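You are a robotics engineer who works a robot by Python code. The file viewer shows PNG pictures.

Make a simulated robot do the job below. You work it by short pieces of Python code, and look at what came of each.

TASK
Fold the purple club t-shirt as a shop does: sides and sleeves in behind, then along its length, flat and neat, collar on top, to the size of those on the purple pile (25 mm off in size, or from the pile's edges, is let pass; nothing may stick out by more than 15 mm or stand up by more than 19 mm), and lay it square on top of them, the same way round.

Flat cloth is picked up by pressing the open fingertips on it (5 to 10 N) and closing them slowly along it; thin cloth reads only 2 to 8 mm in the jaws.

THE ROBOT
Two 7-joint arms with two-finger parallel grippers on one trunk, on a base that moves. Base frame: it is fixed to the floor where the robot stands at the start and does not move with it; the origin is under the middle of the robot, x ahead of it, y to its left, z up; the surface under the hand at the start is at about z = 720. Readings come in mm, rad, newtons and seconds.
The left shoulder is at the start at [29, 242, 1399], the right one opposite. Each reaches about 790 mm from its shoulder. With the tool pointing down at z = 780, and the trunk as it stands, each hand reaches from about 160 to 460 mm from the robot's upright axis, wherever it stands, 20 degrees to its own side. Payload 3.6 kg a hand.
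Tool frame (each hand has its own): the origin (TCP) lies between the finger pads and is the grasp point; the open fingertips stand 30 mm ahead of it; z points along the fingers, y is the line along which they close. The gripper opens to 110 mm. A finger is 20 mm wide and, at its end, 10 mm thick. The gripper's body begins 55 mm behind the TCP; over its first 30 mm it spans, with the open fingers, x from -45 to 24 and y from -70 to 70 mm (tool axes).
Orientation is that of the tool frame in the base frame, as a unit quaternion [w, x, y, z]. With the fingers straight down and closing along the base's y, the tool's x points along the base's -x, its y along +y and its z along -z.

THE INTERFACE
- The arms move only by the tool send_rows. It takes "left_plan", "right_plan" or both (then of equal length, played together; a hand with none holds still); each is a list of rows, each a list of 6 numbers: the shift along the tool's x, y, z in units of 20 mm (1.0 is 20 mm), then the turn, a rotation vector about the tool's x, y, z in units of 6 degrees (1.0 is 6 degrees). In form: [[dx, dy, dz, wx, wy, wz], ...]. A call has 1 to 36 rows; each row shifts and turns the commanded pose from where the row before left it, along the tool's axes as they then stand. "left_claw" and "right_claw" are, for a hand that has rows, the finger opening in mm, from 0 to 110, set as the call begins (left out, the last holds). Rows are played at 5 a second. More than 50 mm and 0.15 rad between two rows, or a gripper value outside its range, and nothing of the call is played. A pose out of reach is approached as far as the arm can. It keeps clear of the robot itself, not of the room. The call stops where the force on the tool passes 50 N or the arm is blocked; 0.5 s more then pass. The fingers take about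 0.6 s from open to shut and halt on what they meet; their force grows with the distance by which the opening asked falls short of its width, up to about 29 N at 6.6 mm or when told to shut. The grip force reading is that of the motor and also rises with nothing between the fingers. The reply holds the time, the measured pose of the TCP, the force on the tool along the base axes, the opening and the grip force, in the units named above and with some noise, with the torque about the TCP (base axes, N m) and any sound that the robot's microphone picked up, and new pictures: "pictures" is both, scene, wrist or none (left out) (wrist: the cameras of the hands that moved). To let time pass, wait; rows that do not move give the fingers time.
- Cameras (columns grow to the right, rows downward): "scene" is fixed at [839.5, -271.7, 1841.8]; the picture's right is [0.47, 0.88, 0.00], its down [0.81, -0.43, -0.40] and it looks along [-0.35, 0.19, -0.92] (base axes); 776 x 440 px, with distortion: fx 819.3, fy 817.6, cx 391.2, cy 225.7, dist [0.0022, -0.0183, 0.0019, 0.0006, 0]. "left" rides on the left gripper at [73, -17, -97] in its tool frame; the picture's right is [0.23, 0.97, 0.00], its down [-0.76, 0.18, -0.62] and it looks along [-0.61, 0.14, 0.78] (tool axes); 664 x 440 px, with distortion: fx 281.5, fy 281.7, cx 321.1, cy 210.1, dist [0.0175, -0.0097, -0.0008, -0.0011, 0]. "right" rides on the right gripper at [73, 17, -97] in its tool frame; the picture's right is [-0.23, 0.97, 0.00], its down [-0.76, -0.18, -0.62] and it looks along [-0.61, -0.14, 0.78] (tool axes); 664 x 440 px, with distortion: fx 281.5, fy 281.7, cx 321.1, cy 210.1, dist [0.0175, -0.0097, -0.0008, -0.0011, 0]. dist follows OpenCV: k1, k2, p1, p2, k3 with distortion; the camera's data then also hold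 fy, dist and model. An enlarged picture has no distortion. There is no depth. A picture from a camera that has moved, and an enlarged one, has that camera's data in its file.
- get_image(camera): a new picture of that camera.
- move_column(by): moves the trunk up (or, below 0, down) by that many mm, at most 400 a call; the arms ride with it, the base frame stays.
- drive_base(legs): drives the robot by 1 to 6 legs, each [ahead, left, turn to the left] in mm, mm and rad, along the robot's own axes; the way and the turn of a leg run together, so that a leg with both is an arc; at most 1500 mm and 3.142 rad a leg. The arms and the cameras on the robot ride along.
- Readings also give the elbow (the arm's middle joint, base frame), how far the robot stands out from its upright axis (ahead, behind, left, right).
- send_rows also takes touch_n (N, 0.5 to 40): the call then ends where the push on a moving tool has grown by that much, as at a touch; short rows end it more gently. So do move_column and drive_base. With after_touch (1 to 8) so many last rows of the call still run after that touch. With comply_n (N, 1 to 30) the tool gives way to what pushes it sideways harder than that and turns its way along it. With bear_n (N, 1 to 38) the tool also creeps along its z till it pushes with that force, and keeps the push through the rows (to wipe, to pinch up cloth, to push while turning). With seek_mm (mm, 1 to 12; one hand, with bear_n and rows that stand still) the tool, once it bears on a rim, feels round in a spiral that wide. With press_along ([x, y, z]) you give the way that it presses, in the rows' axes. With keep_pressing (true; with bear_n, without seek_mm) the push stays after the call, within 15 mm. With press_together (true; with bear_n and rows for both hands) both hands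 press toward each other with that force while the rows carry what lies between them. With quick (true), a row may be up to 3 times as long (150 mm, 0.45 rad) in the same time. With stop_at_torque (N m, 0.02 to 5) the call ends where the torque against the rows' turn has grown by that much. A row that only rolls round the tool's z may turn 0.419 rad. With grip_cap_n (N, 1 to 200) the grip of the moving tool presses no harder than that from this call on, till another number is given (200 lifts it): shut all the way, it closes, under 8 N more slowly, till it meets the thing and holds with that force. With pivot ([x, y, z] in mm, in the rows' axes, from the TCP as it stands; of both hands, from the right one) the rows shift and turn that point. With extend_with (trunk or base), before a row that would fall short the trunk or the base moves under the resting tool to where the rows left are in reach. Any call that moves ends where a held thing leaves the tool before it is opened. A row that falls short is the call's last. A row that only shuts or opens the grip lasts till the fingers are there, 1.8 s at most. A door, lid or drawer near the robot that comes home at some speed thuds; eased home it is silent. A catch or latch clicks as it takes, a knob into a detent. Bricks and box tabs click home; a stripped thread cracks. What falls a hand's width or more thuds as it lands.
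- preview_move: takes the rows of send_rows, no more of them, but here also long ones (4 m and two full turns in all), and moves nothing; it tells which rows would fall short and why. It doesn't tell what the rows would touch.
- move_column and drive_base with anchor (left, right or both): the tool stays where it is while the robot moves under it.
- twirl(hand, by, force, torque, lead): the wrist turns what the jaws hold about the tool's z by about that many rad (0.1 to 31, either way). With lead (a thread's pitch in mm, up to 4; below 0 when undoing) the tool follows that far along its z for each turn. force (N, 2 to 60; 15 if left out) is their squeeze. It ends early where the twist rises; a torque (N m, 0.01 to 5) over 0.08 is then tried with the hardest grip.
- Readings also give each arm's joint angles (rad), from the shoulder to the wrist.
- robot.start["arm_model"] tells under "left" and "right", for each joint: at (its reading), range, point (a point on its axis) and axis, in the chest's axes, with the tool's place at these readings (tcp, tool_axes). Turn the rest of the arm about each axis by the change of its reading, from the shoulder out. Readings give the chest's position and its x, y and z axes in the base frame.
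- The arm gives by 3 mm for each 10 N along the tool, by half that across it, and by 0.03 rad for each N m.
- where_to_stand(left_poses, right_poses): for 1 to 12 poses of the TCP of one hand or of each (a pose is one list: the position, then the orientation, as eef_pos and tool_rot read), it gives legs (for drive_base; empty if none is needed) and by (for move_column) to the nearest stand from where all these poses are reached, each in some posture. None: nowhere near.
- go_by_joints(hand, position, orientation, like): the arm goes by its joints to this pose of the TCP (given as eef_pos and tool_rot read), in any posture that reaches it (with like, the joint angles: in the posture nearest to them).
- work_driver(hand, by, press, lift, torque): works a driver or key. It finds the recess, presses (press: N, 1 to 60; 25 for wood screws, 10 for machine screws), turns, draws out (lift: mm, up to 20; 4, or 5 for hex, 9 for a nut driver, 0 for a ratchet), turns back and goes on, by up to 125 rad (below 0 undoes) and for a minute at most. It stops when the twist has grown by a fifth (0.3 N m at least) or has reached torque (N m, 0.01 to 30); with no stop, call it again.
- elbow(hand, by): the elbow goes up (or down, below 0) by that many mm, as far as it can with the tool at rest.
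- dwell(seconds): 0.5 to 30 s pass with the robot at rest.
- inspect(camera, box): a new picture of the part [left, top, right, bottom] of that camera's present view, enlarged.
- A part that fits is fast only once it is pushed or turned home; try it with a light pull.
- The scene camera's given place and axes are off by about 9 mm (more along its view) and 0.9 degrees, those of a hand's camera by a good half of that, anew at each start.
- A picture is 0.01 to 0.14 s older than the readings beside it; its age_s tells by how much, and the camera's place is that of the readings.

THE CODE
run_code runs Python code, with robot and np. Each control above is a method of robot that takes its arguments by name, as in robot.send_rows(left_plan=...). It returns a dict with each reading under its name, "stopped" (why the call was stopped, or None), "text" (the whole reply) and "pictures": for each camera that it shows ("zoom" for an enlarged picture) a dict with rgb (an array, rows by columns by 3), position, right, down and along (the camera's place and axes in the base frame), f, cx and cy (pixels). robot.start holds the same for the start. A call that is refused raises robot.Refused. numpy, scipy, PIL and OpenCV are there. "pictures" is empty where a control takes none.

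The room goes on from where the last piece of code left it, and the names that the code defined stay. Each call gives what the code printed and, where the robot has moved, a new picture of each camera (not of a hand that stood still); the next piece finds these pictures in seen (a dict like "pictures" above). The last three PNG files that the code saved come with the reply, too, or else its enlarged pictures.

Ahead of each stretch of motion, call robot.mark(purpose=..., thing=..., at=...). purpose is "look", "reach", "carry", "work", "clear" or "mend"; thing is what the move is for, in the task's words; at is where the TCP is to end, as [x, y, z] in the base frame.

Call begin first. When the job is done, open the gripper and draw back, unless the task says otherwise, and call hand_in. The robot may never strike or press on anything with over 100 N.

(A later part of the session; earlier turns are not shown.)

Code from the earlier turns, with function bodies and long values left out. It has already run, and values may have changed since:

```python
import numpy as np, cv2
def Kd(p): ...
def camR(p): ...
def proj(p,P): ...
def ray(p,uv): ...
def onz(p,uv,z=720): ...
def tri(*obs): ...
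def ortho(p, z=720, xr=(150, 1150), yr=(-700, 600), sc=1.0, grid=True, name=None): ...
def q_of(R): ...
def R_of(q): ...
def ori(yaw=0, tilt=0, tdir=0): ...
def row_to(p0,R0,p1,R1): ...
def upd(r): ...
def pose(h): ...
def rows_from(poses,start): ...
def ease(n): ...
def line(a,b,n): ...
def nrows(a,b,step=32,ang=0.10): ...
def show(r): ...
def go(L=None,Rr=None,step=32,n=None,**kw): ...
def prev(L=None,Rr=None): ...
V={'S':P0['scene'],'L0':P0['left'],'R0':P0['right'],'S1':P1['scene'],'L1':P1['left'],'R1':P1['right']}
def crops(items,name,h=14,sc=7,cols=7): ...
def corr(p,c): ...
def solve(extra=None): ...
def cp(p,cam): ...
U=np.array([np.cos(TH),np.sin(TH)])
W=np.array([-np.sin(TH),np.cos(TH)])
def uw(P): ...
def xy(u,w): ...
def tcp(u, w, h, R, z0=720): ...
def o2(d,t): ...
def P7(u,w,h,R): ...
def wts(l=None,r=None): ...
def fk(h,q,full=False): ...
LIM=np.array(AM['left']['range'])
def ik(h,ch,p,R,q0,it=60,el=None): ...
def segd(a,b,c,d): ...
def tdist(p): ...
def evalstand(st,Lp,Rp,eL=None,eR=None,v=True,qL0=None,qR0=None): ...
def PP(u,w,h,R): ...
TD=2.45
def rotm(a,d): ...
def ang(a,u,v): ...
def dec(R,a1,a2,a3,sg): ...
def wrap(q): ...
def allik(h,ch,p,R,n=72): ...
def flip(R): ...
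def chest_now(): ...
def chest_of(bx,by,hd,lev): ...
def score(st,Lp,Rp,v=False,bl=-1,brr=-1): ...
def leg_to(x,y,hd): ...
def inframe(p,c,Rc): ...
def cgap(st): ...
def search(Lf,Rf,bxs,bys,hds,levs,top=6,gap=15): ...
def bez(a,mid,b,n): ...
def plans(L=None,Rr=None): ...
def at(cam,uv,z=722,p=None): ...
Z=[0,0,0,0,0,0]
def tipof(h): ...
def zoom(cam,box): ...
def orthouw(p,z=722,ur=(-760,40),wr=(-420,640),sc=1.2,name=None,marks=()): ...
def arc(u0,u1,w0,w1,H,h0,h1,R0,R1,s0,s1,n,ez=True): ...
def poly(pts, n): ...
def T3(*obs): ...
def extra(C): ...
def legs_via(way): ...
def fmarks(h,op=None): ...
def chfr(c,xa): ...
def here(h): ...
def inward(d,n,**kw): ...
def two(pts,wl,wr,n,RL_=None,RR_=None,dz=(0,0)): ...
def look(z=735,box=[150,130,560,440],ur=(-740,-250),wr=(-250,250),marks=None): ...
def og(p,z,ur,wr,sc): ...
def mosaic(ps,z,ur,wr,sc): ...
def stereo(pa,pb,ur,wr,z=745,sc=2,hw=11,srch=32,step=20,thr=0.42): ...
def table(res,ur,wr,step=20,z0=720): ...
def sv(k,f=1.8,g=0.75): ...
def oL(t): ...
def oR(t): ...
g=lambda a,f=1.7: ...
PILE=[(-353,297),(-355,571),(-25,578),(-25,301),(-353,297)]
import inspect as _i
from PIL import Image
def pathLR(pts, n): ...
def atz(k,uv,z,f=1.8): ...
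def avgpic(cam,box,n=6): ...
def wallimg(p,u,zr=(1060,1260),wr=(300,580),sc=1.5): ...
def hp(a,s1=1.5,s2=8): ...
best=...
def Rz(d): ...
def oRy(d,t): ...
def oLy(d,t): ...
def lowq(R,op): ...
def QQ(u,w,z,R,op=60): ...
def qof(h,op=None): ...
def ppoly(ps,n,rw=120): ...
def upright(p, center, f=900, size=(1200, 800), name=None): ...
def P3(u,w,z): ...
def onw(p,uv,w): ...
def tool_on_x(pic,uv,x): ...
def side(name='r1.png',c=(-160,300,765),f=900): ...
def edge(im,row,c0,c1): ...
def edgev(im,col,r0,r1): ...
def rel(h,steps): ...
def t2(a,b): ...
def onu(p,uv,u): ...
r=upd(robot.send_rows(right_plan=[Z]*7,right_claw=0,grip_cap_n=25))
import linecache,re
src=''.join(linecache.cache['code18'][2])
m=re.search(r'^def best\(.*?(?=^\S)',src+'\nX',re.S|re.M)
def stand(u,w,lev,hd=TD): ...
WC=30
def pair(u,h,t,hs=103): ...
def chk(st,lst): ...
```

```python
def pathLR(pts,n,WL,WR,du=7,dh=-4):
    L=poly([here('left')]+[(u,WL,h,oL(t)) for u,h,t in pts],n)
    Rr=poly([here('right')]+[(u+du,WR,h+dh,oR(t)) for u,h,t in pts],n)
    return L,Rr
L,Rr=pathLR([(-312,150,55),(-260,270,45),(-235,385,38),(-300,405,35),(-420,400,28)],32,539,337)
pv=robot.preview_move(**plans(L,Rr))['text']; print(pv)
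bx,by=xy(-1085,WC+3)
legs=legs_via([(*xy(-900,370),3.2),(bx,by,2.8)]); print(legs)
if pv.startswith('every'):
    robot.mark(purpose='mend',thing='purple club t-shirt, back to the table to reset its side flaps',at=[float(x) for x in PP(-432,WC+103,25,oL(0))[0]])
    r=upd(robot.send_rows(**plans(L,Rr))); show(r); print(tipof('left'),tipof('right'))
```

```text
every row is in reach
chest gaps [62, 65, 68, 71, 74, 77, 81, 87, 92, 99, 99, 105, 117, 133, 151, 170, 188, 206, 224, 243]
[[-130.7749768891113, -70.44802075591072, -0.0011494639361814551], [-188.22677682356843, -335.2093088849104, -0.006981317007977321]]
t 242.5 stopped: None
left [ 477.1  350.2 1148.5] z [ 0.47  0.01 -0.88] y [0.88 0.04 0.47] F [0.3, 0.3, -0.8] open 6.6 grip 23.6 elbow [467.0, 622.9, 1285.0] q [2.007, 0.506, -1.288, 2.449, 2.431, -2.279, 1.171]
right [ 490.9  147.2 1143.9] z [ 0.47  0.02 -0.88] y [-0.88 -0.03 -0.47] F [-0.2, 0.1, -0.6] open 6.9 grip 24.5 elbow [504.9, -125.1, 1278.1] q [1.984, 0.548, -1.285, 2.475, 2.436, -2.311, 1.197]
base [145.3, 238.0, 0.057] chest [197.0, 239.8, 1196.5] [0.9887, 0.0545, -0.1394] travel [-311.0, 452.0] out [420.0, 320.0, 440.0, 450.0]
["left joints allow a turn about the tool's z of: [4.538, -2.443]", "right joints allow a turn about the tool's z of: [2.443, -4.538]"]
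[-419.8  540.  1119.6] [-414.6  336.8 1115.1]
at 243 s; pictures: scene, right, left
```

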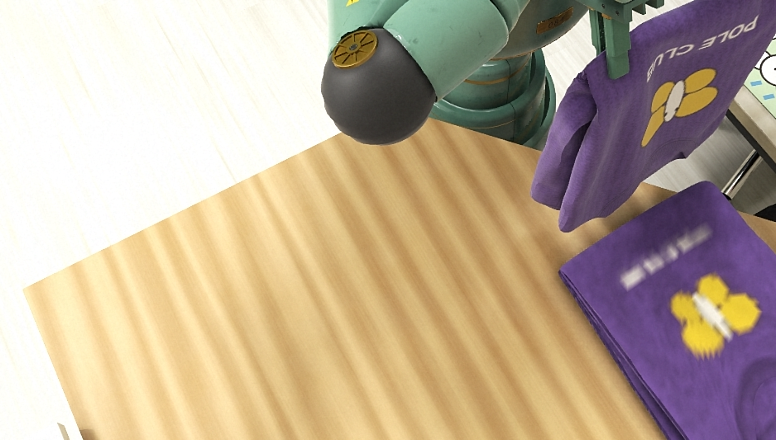

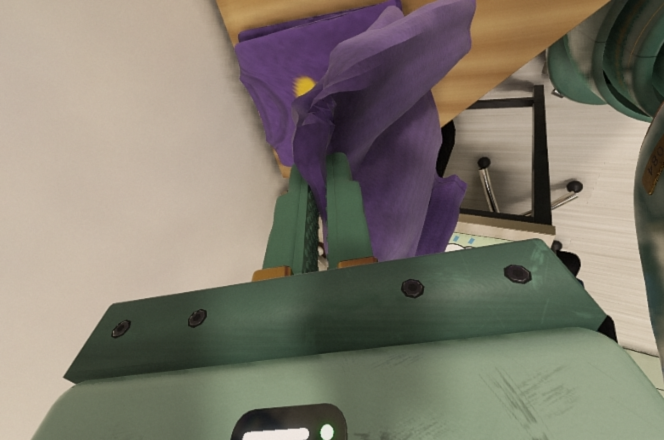

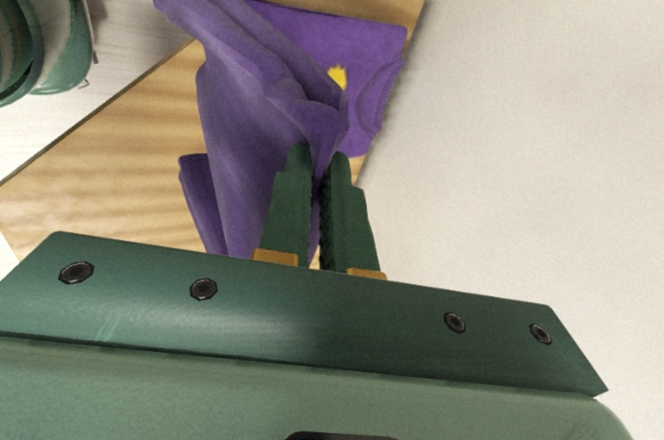

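```python
sn=robot.get_image(camera='scene')['pictures']['scene']
s0=cp(robot.start['pictures']['scene'],'scene')
a=orthouw(s0,z=749,ur=(-380,0),wr=(260,600),sc=1.6,marks=[PILE]); b=orthouw(cp(sn,'scene'),z=749,ur=(-380,0),wr=(260,600),sc=1.6,marks=[PILE])
Image.fromarray(np.hstack([a,b])).save('o.png')
r=upd(robot.drive_base(legs=legs)); show(r); print(tipof('left'),tipof('right'))
V['s1']=zoom('scene',[200,0,560,230]); sv('s1',1.6)
```

```text
t 248.1 stopped: None
left [ 181.8  -69.8 1148.7] z [ 0.47  0.02 -0.88] y [0.88 0.03 0.47] F [0.2, 0.5, -0.6] open 6.2 grip 27.0 elbow [173.1, 202.0, 1286.9] q [2.012, 0.501, -1.293, 2.449, 2.433, -2.281, 1.173]
right [ 194.5 -272.6 1144.1] z [ 0.47  0.02 -0.88] y [-0.88 -0.03 -0.47] F [0.0, 0.2, -0.5] open 6.9 grip 24.6 elbow [206.0, -544.9, 1278.0] q [1.984, 0.548, -1.285, 2.473, 2.436, -2.311, 1.196]
base [-146.7, -186.2, 0.045] chest [-99.2, -178.2, 1196.3] [0.989, 0.0481, -0.1395] travel [-310.0, 453.0] out [420.0, 320.0, 440.0, 450.0]
[-732.7  133.  1119.9] [-728.6  -70.2 1115.3]
at 249 s; pictures: scene, right, left, o.png, s1.png
```

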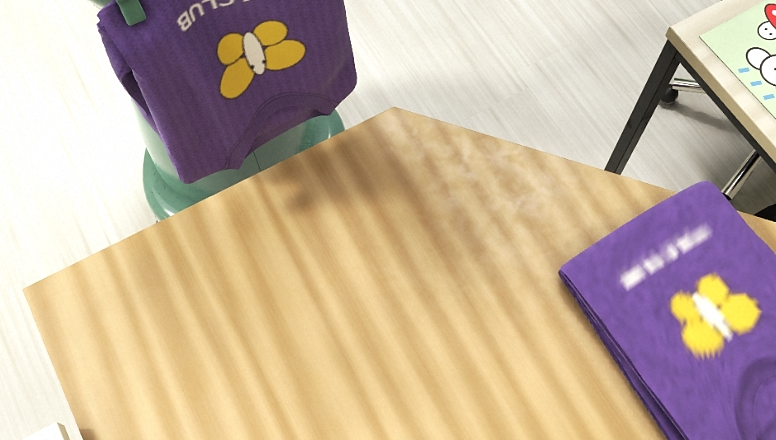

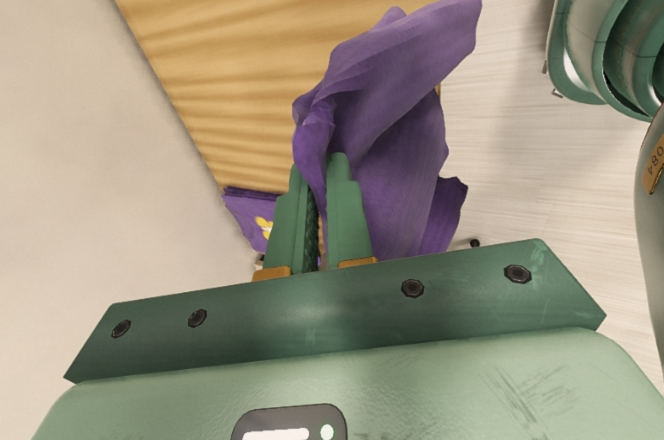

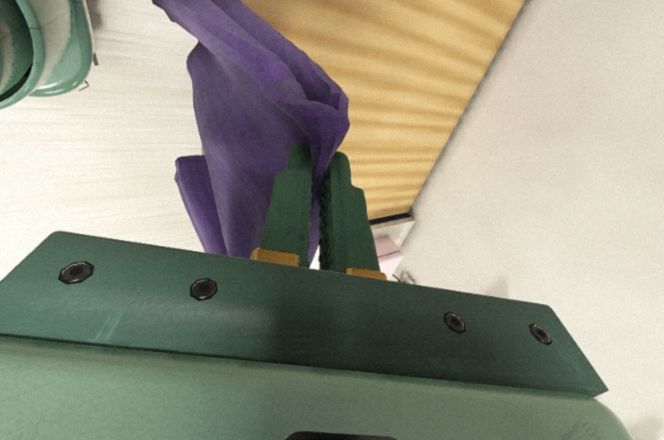

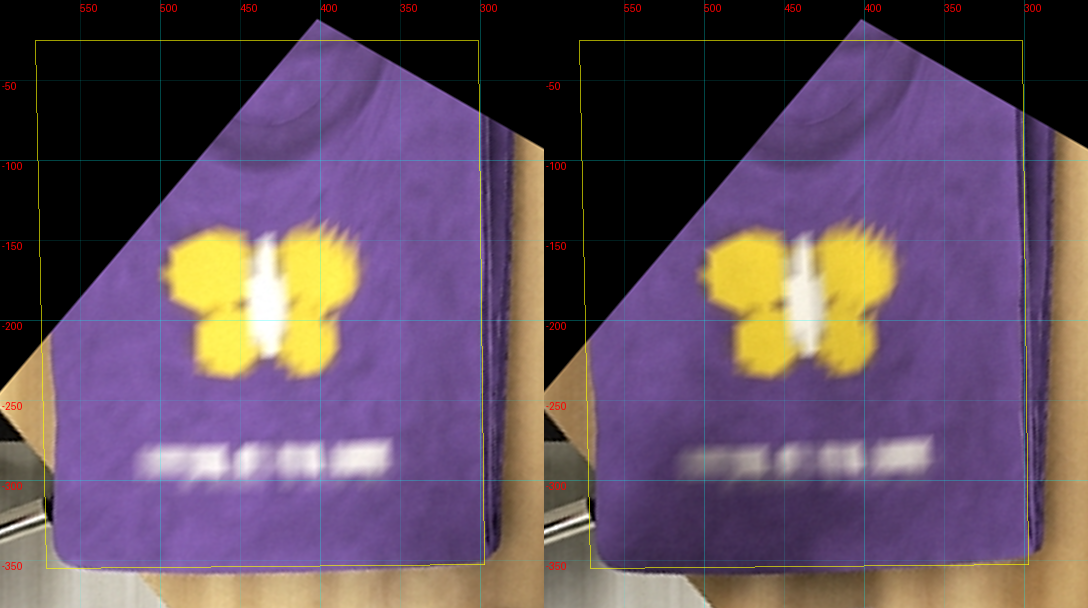

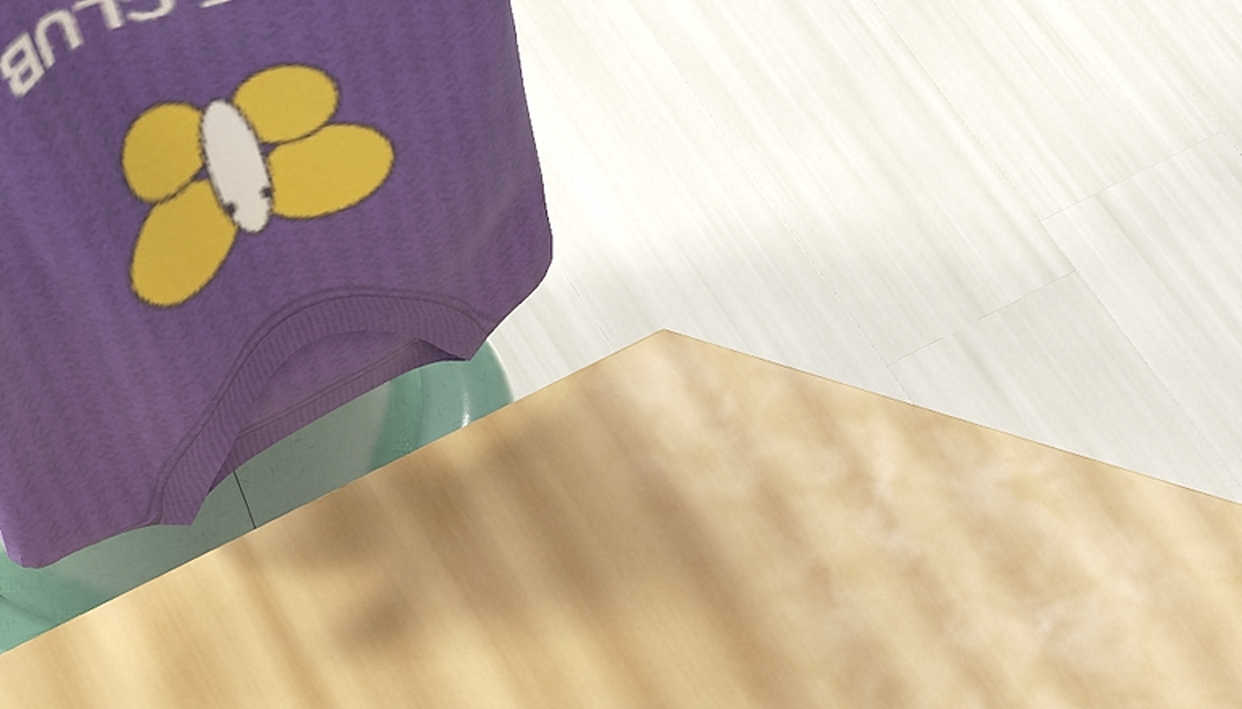

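```python
WL,WR=133,-70
L,Rr=pathLR([(-746,370,26),(-746,212,20)],10,WL,WR,du=4)
pv=robot.preview_move(**plans(L,Rr))['text']; print(pv)
assert pv.startswith('every')
r=upd(robot.send_rows(**plans(L,Rr))); print(r['stopped'],tipof('left'),tipof('right'))
r=upd(robot.drive_base(legs=[[112,0,0]])); show(r); print(tipof('left'),tipof('right'))
L,Rr=pathLR([(-560,150,5),(-475,62,-12),(-440,30,-22)],14,WL,WR,du=4,dh=-2)
print(robot.preview_move(**plans(L,Rr))['text'])
```

```text
left hand would fall short: row 4, 5, 7 (row 4: joint 4 at its end (1 is at the shoulder); short by 23.0 mm and 0.017 rad; another posture of the arm reaches the last pose; with extend_with the robot looks for a place from which the rows are in reach)
right hand would fall short: row 2, 3, 4, 5, 7 (row 2: joint 4 at its end (1 is at the shoulder); short by 5.0 mm and 0.0 rad; another posture of the arm reaches the last pose; with extend_with the robot looks for a place from which the rows are in reach)
Traceback (most recent call last):
  File "code134", line 4, in <module>
    assert pv.startswith('every')
           ~~~~~~~~~~~~~^^^^^^^^^
AssertionError
at 250 s; pictures: scene
```

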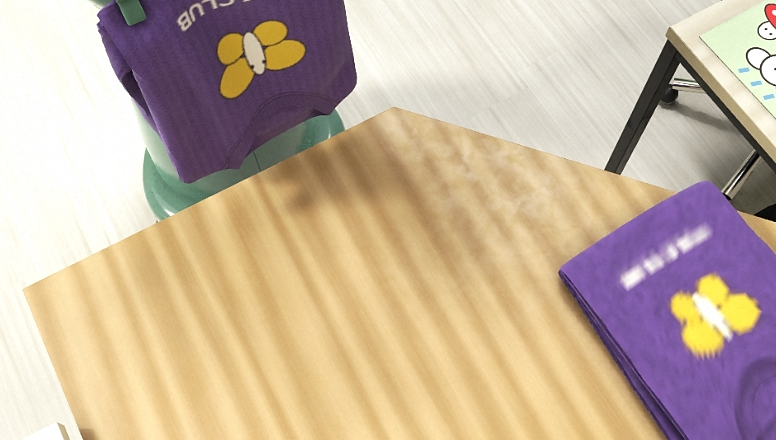

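```python
L,Rr=pathLR([(-738,360,14),(-738,290,6),(-736,212,4)],10,WL,WR,du=4)
pv=robot.preview_move(**plans(L,Rr))['text']; print(pv)
assert pv.startswith('every')
r=upd(robot.send_rows(**plans(L,Rr))); print(r['stopped'],tipof('left'),tipof('right'))
r=upd(robot.drive_base(legs=[[105,0,0]])); show(r); print(tipof('left'),tipof('right'))
L,Rr=pathLR([(-560,150,0),(-475,62,-12),(-440,30,-20)],14,WL,WR,du=4,dh=-2)
print(robot.preview_move(**plans(L,Rr))['text'])
```

```text
every row is in reach
None [-736.6  132.9  931.6] [-733.   -70.5  927.6]
t 254.5 stopped: None
left [295.4 -64.5 961.5] z [ 0.07  0.   -1.  ] y [1.   0.04 0.07] F [0.1, 0.5, -0.9] open 6.2 grip 26.9 elbow [271.9, 220.0, 1101.8] q [1.358, 0.548, -1.379, 2.286, 2.061, -2.22, 0.887]
right [ 308.1 -267.1  958.2] z [ 0.07  0.   -1.  ] y [-1.   -0.04 -0.07] F [0.3, -0.1, -0.8] open 6.9 grip 24.5 elbow [299.0, -551.0, 1092.1] q [1.307, 0.59, -1.335, 2.299, 2.061, -2.257, 0.871]
base [-46.2, -174.7, 0.046] chest [6.5, -173.4, 1196.4] [0.989, 0.0481, -0.1401] travel [-310.0, 453.0] out [410.0, 290.0, 440.0, 460.0]
[-631.1  133.6  931.2] [-627.   -69.4  927.9]
left hand would fall short: row 14 (row 14: the arm is stretched; short by 6.0 mm and 0.017 rad; the last pose is in reach with the trunk moved by -100.0 mm; with extend_with the robot looks for a place from which the rows are in reach)
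right hand would fall short: row 14 (row 14: the arm is stretched; short by 6.0 mm and 0.017 rad; the last pose is in reach with the trunk moved by -100.0 mm; with extend_with the robot looks for a place from which the rows are in reach)
at 255 s; pictures: scene, right, left
```

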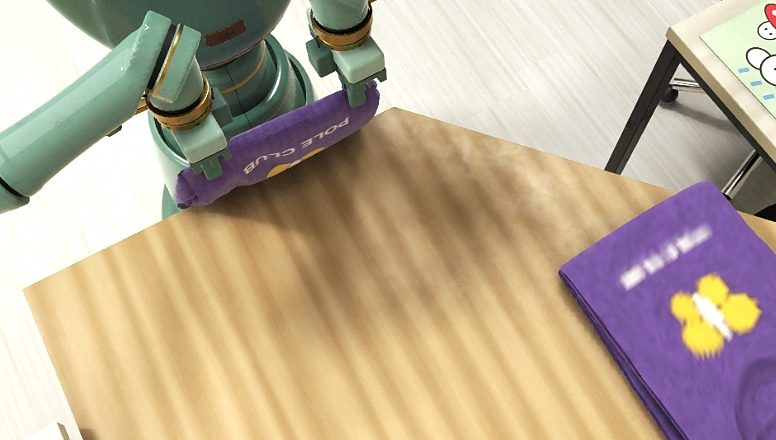

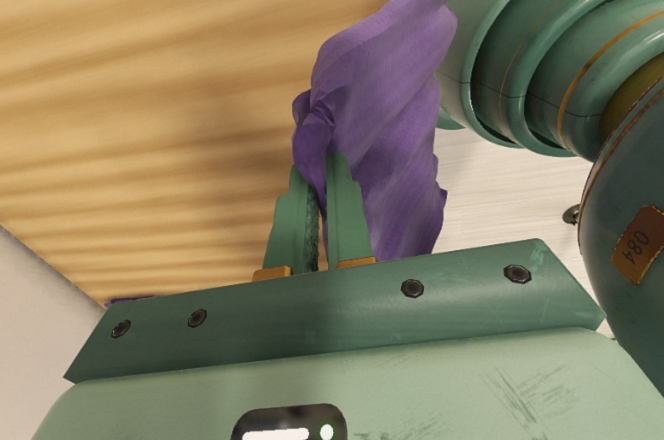

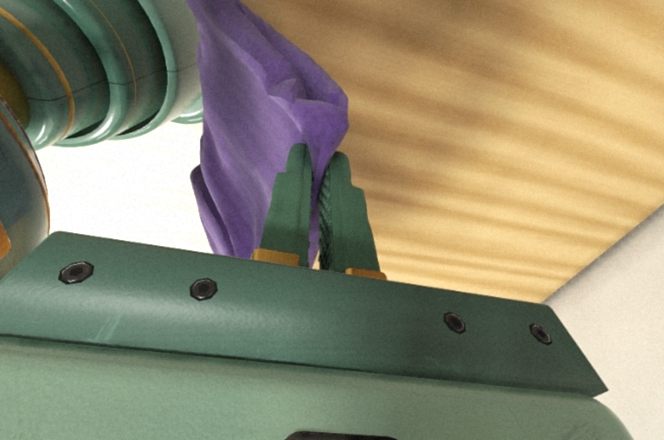

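```python
L,Rr=pathLR([(-562,150,0),(-482,66,-10),(-444,30,-17)],14,WL,WR,du=4,dh=-2)
pv=robot.preview_move(**plans(L,Rr))['text']; print(pv)
assert pv.startswith('every')
r=upd(robot.send_rows(**plans(L,Rr))); show(r); print(tipof('left'),tipof('right'))
zs=look(z=740,box=[130,80,540,400],ur=(-800,-350),wr=(-200,250),marks=[[(-712,-200),(-712,234)]])
```

```text
every row is in reach
t 258.9 stopped: None
left [492.6 -56.4 781. ] z [-0.29 -0.01 -0.96] y [ 0.96  0.04 -0.29] F [-0.3, 0.3, -0.3] open 6.2 grip 26.9 elbow [289.9, 46.1, 1049.9] q [1.185, -0.031, -1.115, 0.515, 1.684, -1.934, -0.459]
right [ 504.8 -258.9  778.5] z [-0.29 -0.02 -0.96] y [-0.95 -0.04  0.29] F [0.1, 0.5, 0.2] open 6.9 grip 24.3 elbow [309.0, -372.1, 1047.1] q [1.173, -0.009, -1.065, 0.515, 1.649, -1.948, -0.48]
base [-46.4, -174.7, 0.046] chest [5.3, -173.4, 1197.1] [0.9891, 0.0482, -0.1389] travel [-310.0, 453.0] out [660.0, 290.0, 300.0, 300.0]
["left joints allow a turn about the tool's z of: [2.443, -3.491]", "right joints allow a turn about the tool's z of: [3.491, -2.443]"]
[-444.5  133.3  750.8] [-441.1  -69.7  748.3]
at 259 s; pictures: scene, right, left, o.png, z.png
```

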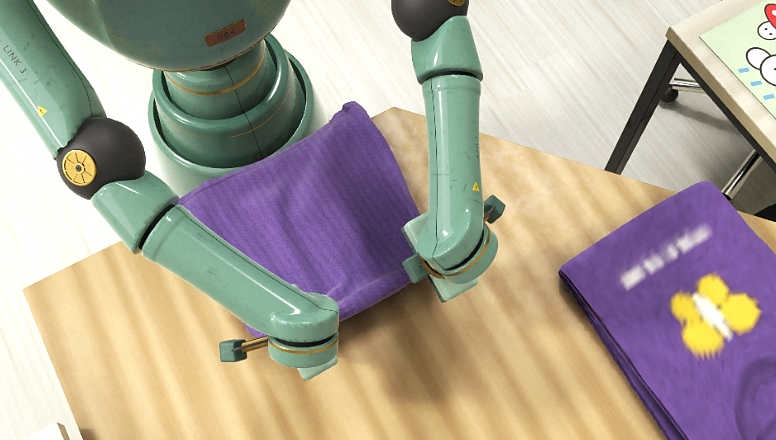

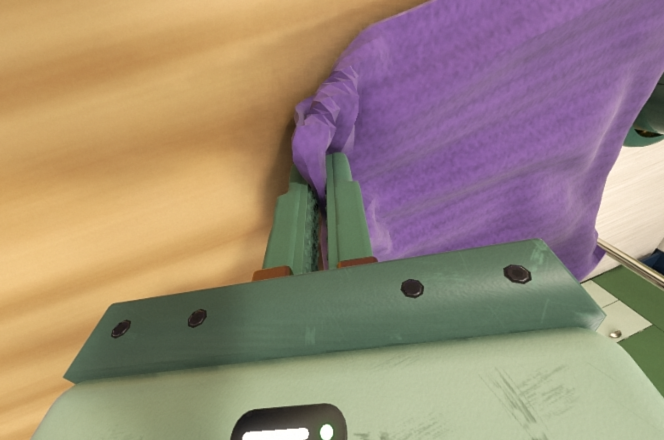

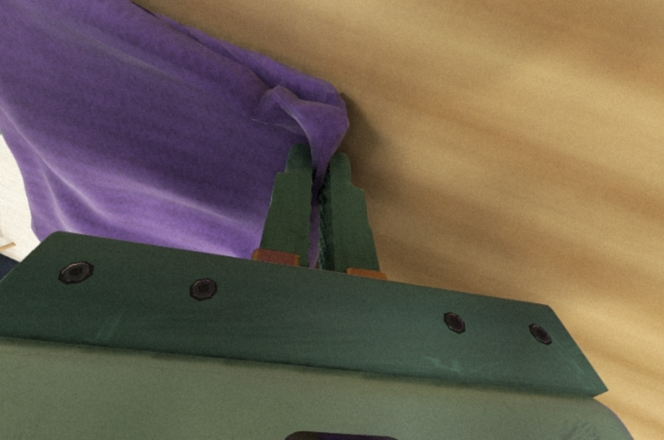

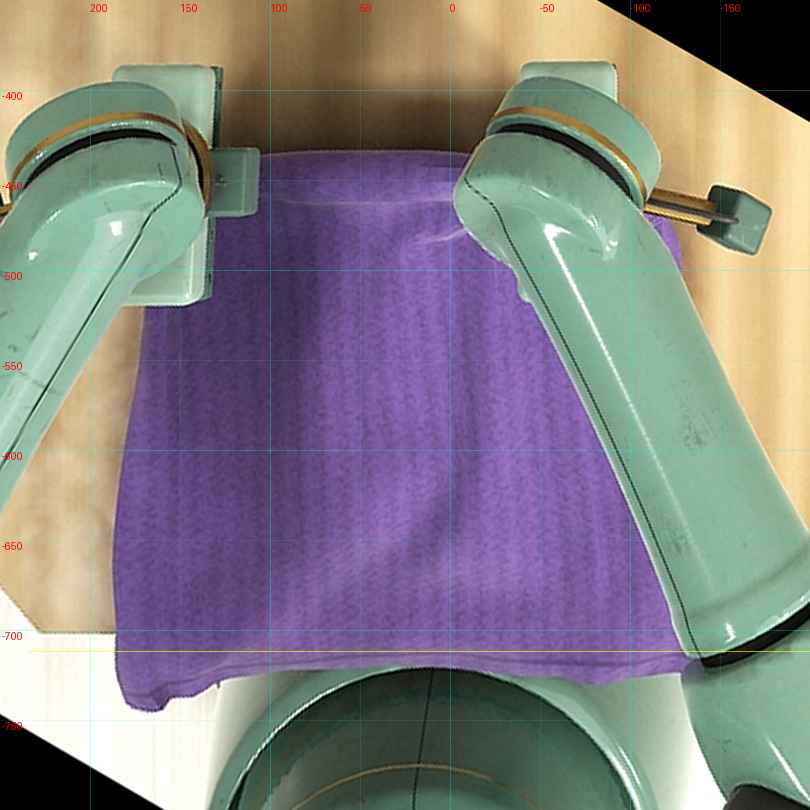

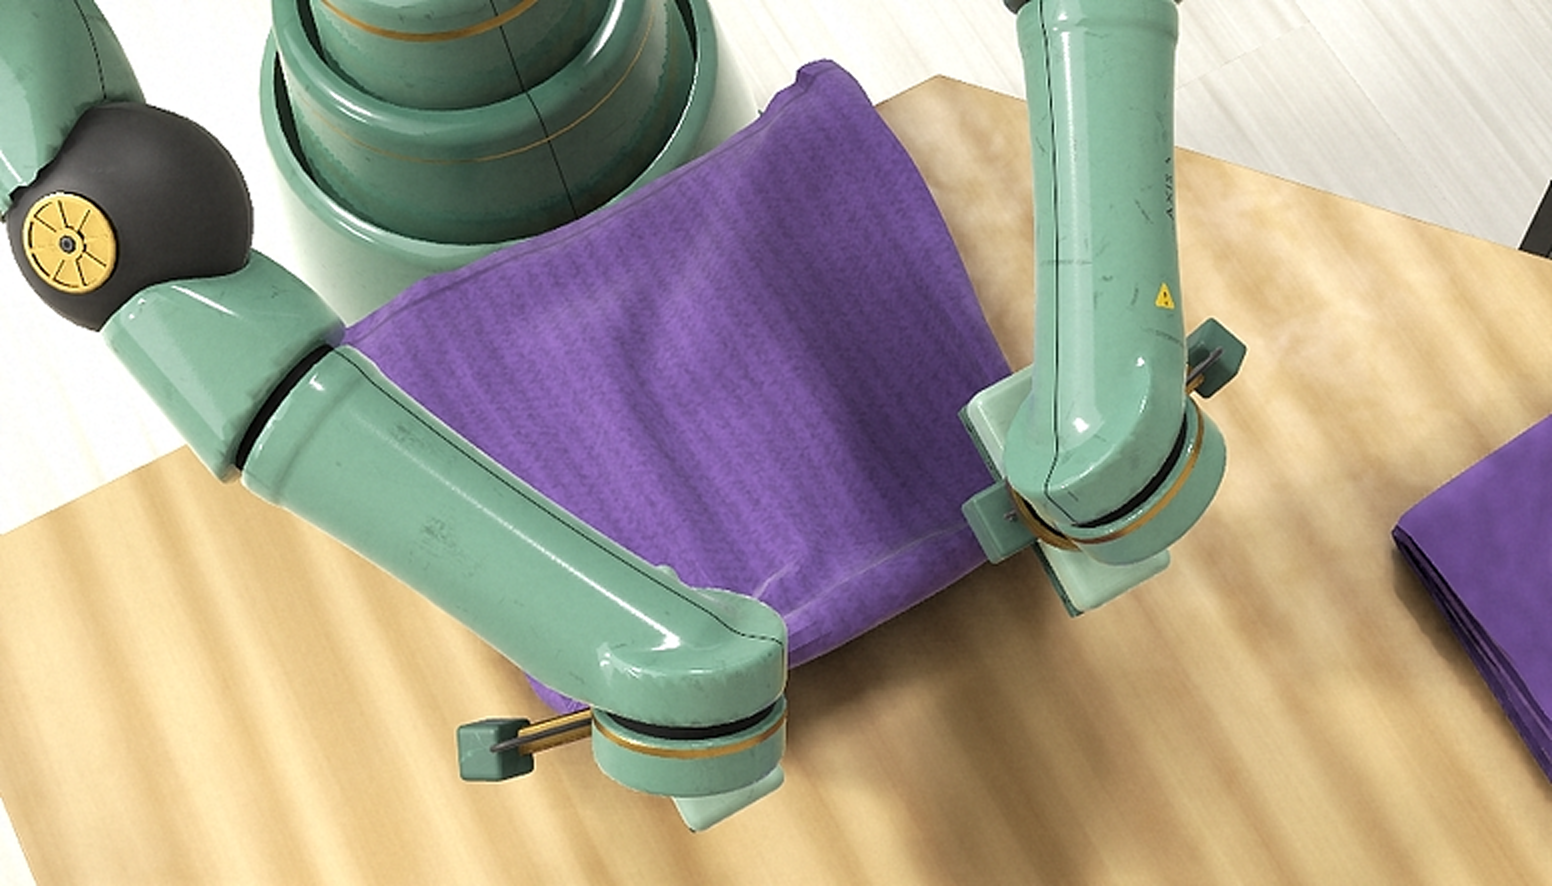

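```python
L=poly([here('left'),(-440,133,45,oL(-15)),(-428,135,85,oL(-10)),(-520,190,170,oL(8)),(-600,215,185,oL(15))],13)
Rr=poly([here('right'),(-437,-70,43,oR(-15)),(-425,-72,85,oR(-10)),(-520,-150,170,oR(8)),(-600,-175,185,oR(15))],13)
L=[pose('left')]+L; Rr=[pose('right')]+Rr
pv=robot.preview_move(**plans(L,Rr))['text']; print(pv)
assert pv.startswith('every')
robot.mark(purpose='clear',thing='purple club t-shirt',at=[float(x) for x in L[-1][0]])
r=upd(robot.send_rows(**plans(L,Rr),left_claw=44,right_claw=44)); show(r)
zs=look(z=740,box=[130,80,540,400],ur=(-800,-350),wr=(-200,250),marks=[[(-712,-200),(-712,234)]])
```

```text
every row is in reach
t 263.3 stopped: None
left [317.9  17.3 934.4] z [ 0.26  0.01 -0.97] y [0.97 0.04 0.26] F [0.4, 0.6, 0.1] open 44.2 grip 0.1 elbow [193.1, 290.0, 1065.0] q [1.065, 0.833, -1.192, 2.402, 1.695, -2.176, 0.572]
right [ 333.9 -371.8  935. ] z [ 0.26  0.01 -0.97] y [-0.97 -0.04 -0.26] F [0.1, -0.3, 0.0] open 43.8 grip 0.0 elbow [201.8, -645.9, 1065.8] q [0.944, 0.955, -1.049, 2.438, 1.676, -2.138, 0.456]
base [-46.4, -174.7, 0.046] chest [5.0, -173.6, 1197.3] [0.9892, 0.0482, -0.1386] travel [-310.0, 453.0] out [410.0, 290.0, 530.0, 550.0]
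["left joints allow a turn about the tool's z of: [3.665, -2.443]", "right joints allow a turn about the tool's z of: [2.443, -3.491]"]
at 263 s; pictures: scene, right, left, o.png, z.png
```

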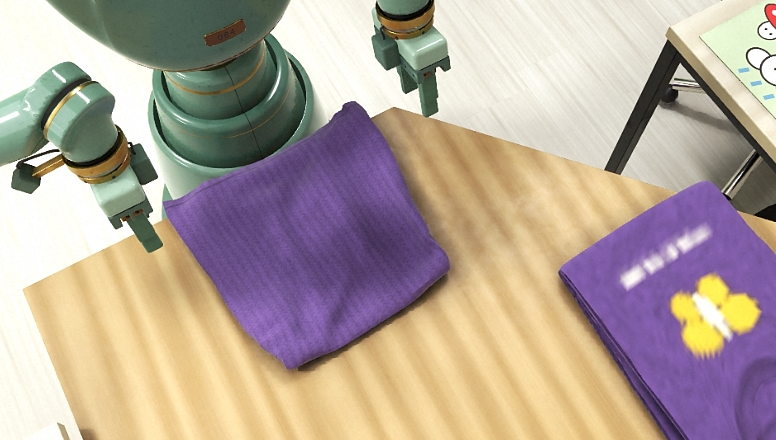

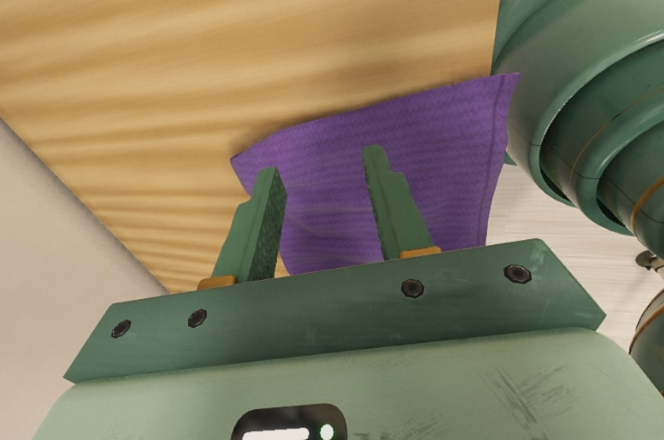

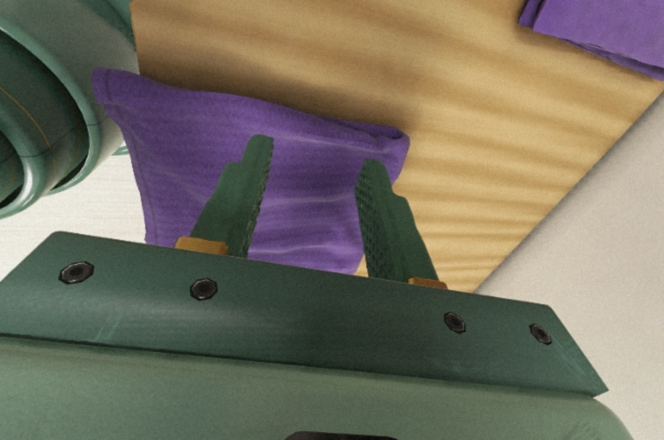

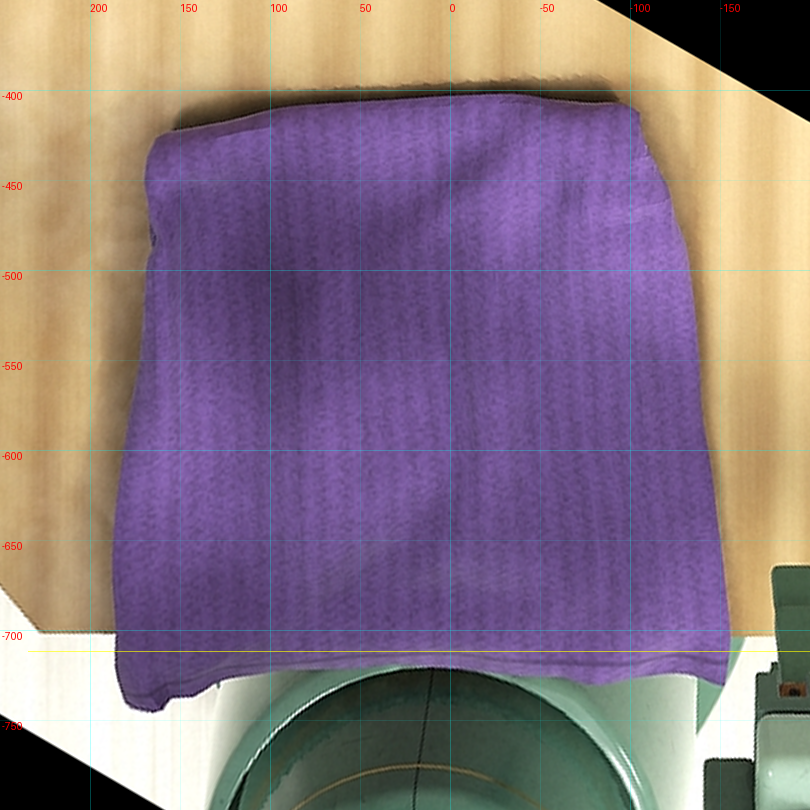

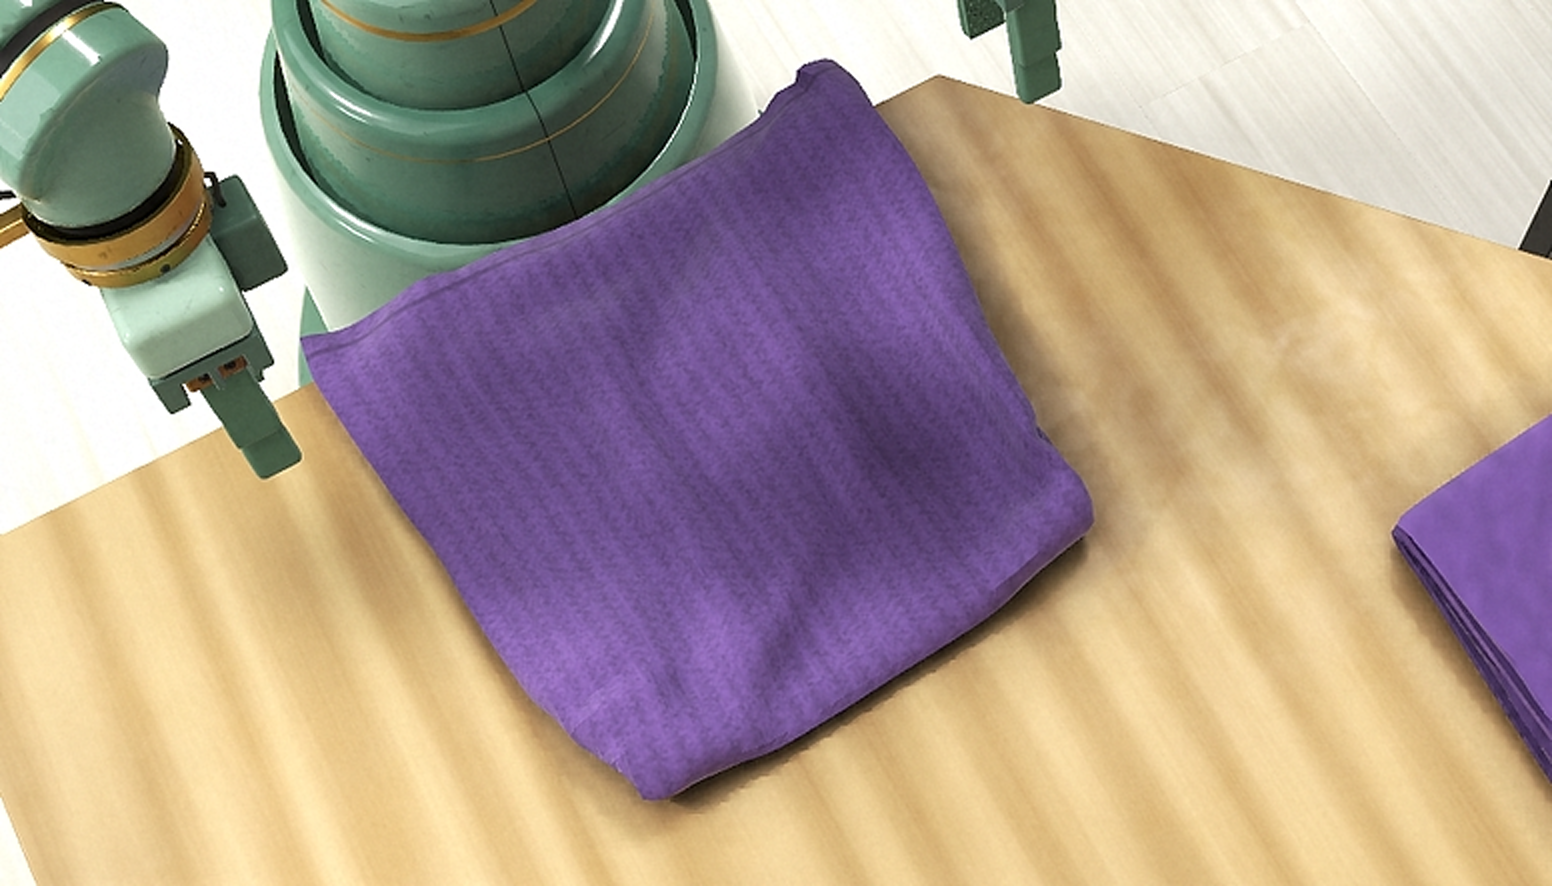

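```python
V['l1']=zoom('left',[60,30,300,190]); V['r1']=zoom('right',[340,40,580,200]); V['s1']=zoom('scene',[140,80,420,240])
sv('l1',1.7); sv('r1',1.7); sv('s1',1.6)
for k in ['l1','r1']: print(k,uw(V[k]['position']),V[k]['position'][2])
```

```text
l1 [-645.1110681   282.83088878] 1020.9035698950969
r1 [-650.3981438  -251.80217828] 1026.4104430518669
at 263 s; pictures: l1.png, r1.png, s1.png
```

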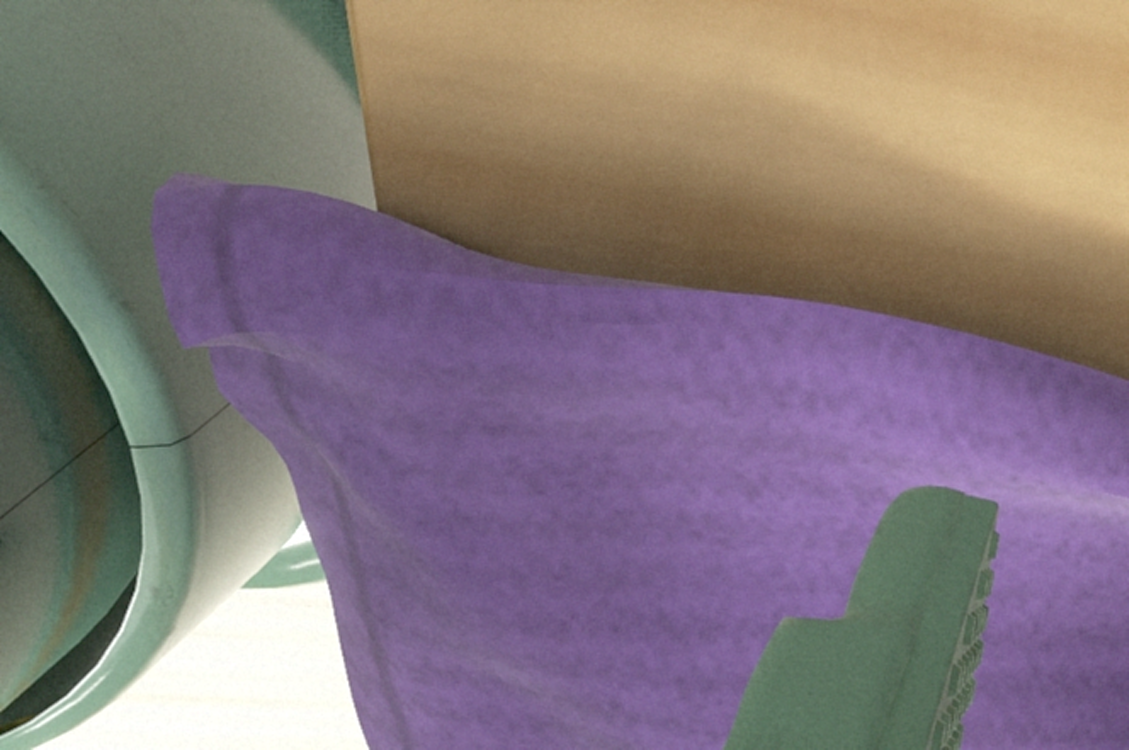

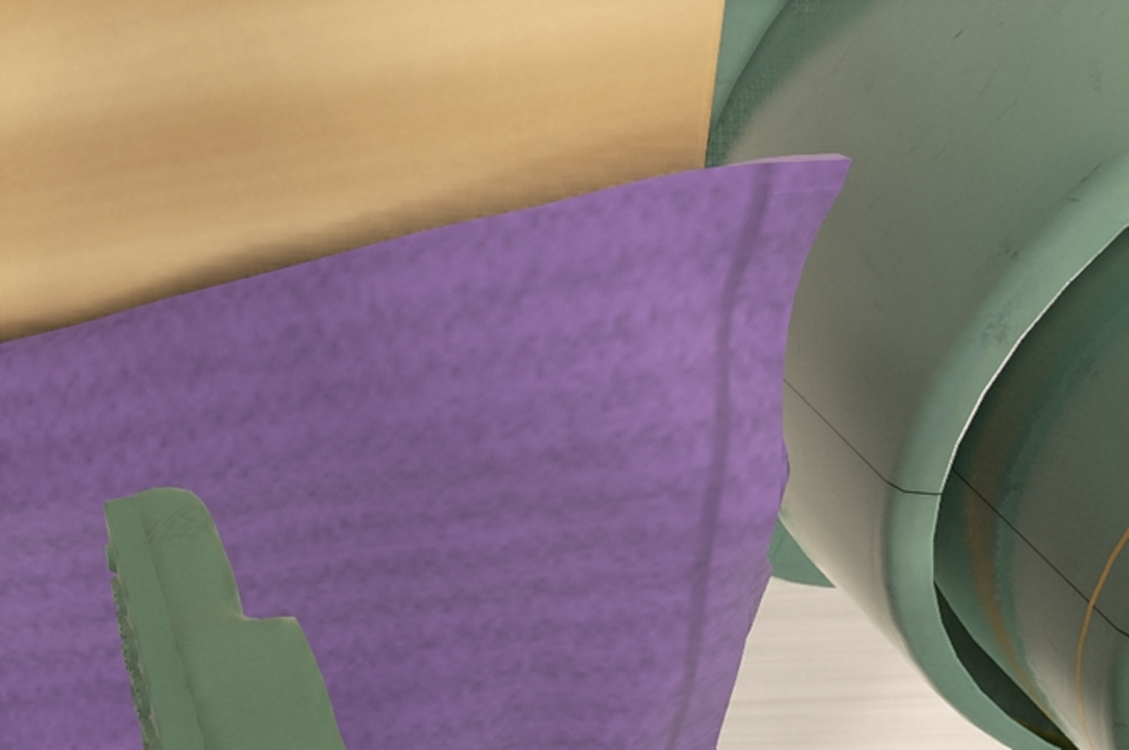

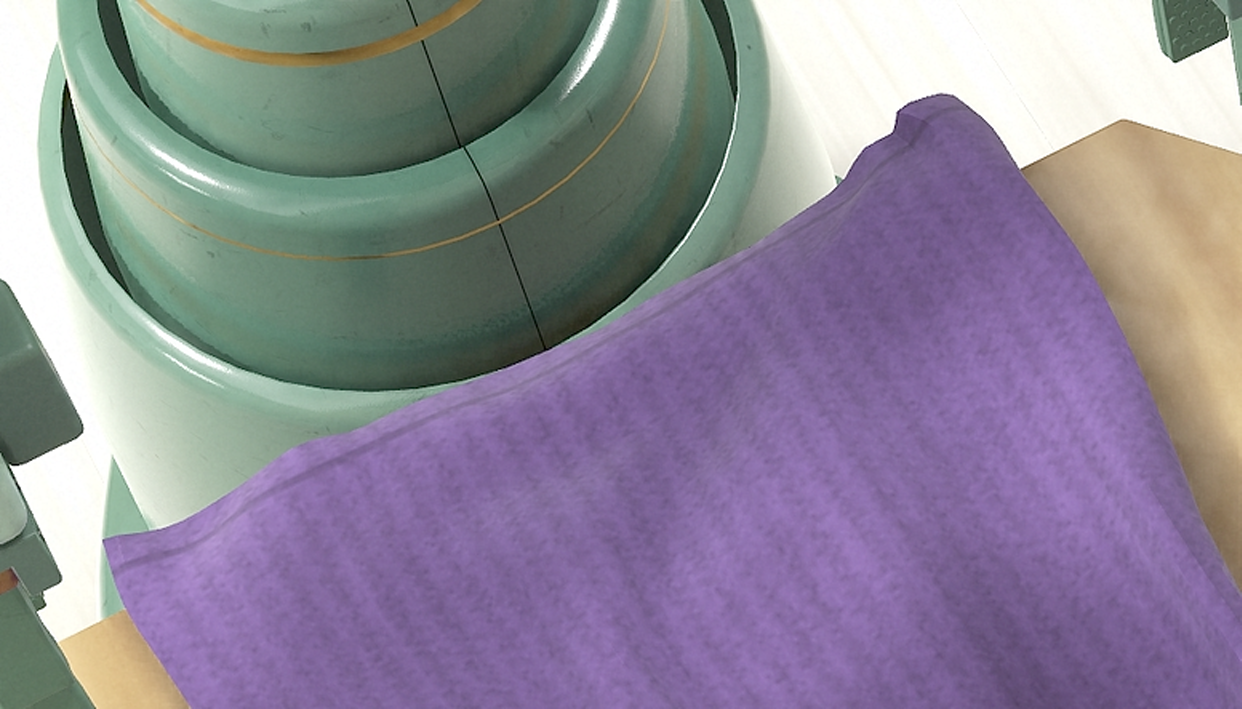

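```python
def tt(k1,a,f1,k2,b,f2):
    X,e=tri((V[k1],np.array(a,float)/f1),(V[k2],np.array(b,float)/f2)); return np.r_[uw(X),X[2]].round(1).tolist(),[np.round(x,1).tolist() for x in e]
print('R corner',tt('r1',(851,158),1.7,'s1',(103,541),1.6))
print('L corner',tt('l1',(160,190),1.7,'s1',(948,95),1.6),tt('l1',(185,347),1.7,'s1',(897,112),1.6))
print('table edge L',atz('l1',(348,5),720,1.7),atz('l1',(375,205),720,1.7),'R',atz('r1',(724,3),720,1.7),atz('r1',(705,165),720,1.7),'S',atz('s1',(65,640),720,1.6),atz('s1',(1030,165),720,1.6))
for z in (730,745): print(z,'L edge',[atz('l1',p,z,1.7)[0].tolist() for p in [(180,175),(290,190),(380,212),(520,265),(770,297)]],'R edge',[atz('r1',p,z,1.7)[0].tolist() for p in [(845,155),(705,168),(400,235)]])
# side-grip orientations: fingers point inward; roll=0 camera toward robot, roll=180 camera toward wall
def sideR(h,yaw,tilt,roll):
    s=1 if h=='right' else -1
    R=oRy(yaw,tilt) if h=='right' else oLy(-yaw,tilt)     # camera toward wall
    return R@Rz(-s*(180-roll))
for roll in (0,90,180):
    for h in ('left','right'):
        R=sideR(h,90,65,roll); print(h,roll,'x',np.r_[R[:2,0]@U,R[:2,0]@W,R[2,0]].round(2),'z',np.r_[R[:2,2]@U,R[:2,2]@W,R[2,2]].round(2))
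def tipP(u,w,z,R): return (P3(u,w,z)-30*R[:,2],R)
seq=[(-730,755,90,65,0),(-690,860,88,65,45),(-580,960,85,65,90),(-400,930,80,62,130),(-280,820,75,60,165),(-200,745,72,58,180)]
def sp(a,wl=160,wr=-128): return tipP(a[0],wl,a[1],sideR('left',*a[2:])),tipP(a[0],wr,a[1],sideR('right',*a[2:]))
for st,ss in ((stand(-975,30,-201),seq[:4]),(stand(-935,20,-380),seq[2:])):
    ps=[sp(a) for a in ss]; print(uw(np.array(st[:2])),st[3],'gap',cgap(st))
    for b in (-1,1): print(b,score(st,[p[0] for p in ps],[p[1] for p in ps],v=True,bl=b,brr=b))
```

```text
R corner ([-732.2, -153.2, 732.8], [[4.3, 3.1], [-0.4, 3.0]])
L corner ([-741.8, 182.3, 731.9], [[-11.9, 4.0], [4.4, 3.9]]) ([-739.0, 159.8, 743.8], [[-7.7, 2.5], [2.7, 2.7]])
table edge L [[-707.6  216.3]] [[-708.1  182.8]] R [[-709.6 -181.4]] [[-709.6 -153.1]] S [[-713.2 -178.9]] [[-711.7  195.8]]
730 L edge [[-735.6, 186.4], [-719.2, 186.6], [-705.4, 185.0], [-682.8, 178.9], [-637.0, 179.3]] R edge [[-730.6, -154.1], [-707.8, -155.8], [-653.3, -152.0]]
745 L edge [[-731.0, 191.4], [-715.4, 191.6], [-702.3, 190.1], [-680.9, 184.2], [-637.4, 184.7]] R edge [[-726.5, -159.1], [-704.9, -160.6], [-653.1, -157.0]]
left 0 x [-1. -0.  0.] z [ 0.   -0.91 -0.42]
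right 0 x [-1.  0.  0.] z [ 0.    0.91 -0.42]
left 90 x [ 0.   -0.42  0.91] z [ 0.   -0.91 -0.42]
right 90 x [0.   0.42 0.91] z [ 0.    0.91 -0.42]
left 180 x [ 1.  0. -0.] z [ 0.   -0.91 -0.42]
right 180 x [ 1. -0. -0.] z [ 0.    0.91 -0.42]
[-975.   30.] -201 gap 132.83685766687088
  L ext 396 [ 0.2  1.1 -1.   1.9  2.4 -0.7 -0.2] [  34.  325. 1025.] | R ext 403 [-0.   1.1 -0.8  1.9  2.4 -0.8 -0.2] [  47. -683. 1023.] | arms 342 trunk 313
  L ext 327 [ 0.6  1.3 -1.3  2.2  2.4 -0.5  0.8] [  65.  356. 1095.] | R ext 336 [ 0.1  1.3 -0.7  2.2  2.4 -0.7  0.9] [  69. -712. 1082.] | arms 342 trunk 317
  L ext 345 [ 1.   1.2 -1.2  2.1  2.4 -0.7  2.1] [ 113.  352. 1117.] | R ext 353 [ 0.5  1.2 -0.7  2.1  2.4 -1.   2.2] [ 125. -701. 1081.] | arms 342 trunk 399
  L ext 499 [ 1.3  0.8 -1.4  1.4  2.6 -1.   2.7] [ 228.  278. 1096.] | R ext 504 [ 1.2  0.8 -1.2  1.4  2.6 -1.1  2.7] [ 255. -626. 1087.] | arms 340 trunk 512
-1 0.7885953198162055
  L ext 396 [ 1.1  1.1 -2.1  1.9  0.1  0.5  1.7] [ 139.  328. 1076.] | R ext 403 [ 1.   1.1 -2.1  1.9 -0.1  0.6  1.8] [ 166. -688. 1085.] | arms 342 trunk 313
  L ext 327 [ 0.3  1.3 -1.   2.2 -1.1  0.6 -2.5] [  49.  353. 1080.] | R ext 336 [-0.1  1.2 -0.5  2.2 -1.2  0.8 -2.6] [  55. -707. 1067.] | arms 342 trunk 317
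  L ext 345 [ 1.7  1.2 -2.   2.1 -0.6  0.6 -1.8] [ 141.  352. 1175.] | R ext 353 [ 1.4  1.3 -1.7  2.1 -0.8  0.7 -1.7] [ 158. -711. 1159.] | arms 342 trunk 399
  L ext 499 [ 1.7  0.8 -2.   1.4 -0.4  0.8 -1.3] [ 253.  274. 1165.] | R ext 504 [ 1.7  0.8 -2.   1.4 -0.4  0.9 -1.3] [ 284. -622. 1167.] | arms 340 trunk 514
1 1.3762614647909643
[-935.   20.] -380 gap 52.216794348262425
  none True True
  L ext 377 [ 1.1  0.9 -0.5  2.   2.3 -1.4 -2.6] [277. 299. 887.] | R ext 379 [ 1.1  0.9 -0.5  2.   2.3 -1.4 -2.6] [ 313. -662.  892.] | arms 340 trunk 451
  L ext 484 [ 1.5  0.8 -1.2  1.5  2.4 -1.1 -2.6] [327. 280. 928.] | R ext 485 [ 1.4  0.8 -1.1  1.5  2.4 -1.1 -2.5] [ 362. -631.  915.] | arms 338 trunk 518
  L ext 567 [ 1.4  0.5 -1.1  0.9  2.4 -1.2 -2.5] [378. 200. 900.] | R ext 568 [ 1.4  0.5 -1.1  0.9  2.4 -1.2 -2.6] [ 409. -550.  899.] | arms 336 trunk 481
-1 1.1579608082682058
  none True True
  L ext 377 [ 1.6  1.2 -1.1  2.  -1.2  1.  -0.4] [261. 337. 980.] | R ext 379 [ 1.6  1.2 -1.2  2.  -1.2  1.  -0.4] [ 300. -698.  986.] | arms 340 trunk 451
  L ext 484 [ 1.8  0.9 -1.7  1.5 -0.8  0.8 -0.2] [337. 286. 989.] | R ext 485 [ 1.8  0.9 -1.7  1.5 -0.8  0.9 -0.2] [ 374. -640.  991.] | arms 338 trunk 521
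  L ext 567 [ 1.8  0.5 -2.1  0.9 -0.2  1.  -0.4] [402. 198. 983.] | R ext 568 [ 1.8  0.5 -2.1  0.9 -0.3  1.  -0.4] [ 433. -547.  981.] | arms 336 trunk 480
1 1.1579608082682058
at 263 s; pictures: none, as the robot has not moved
```

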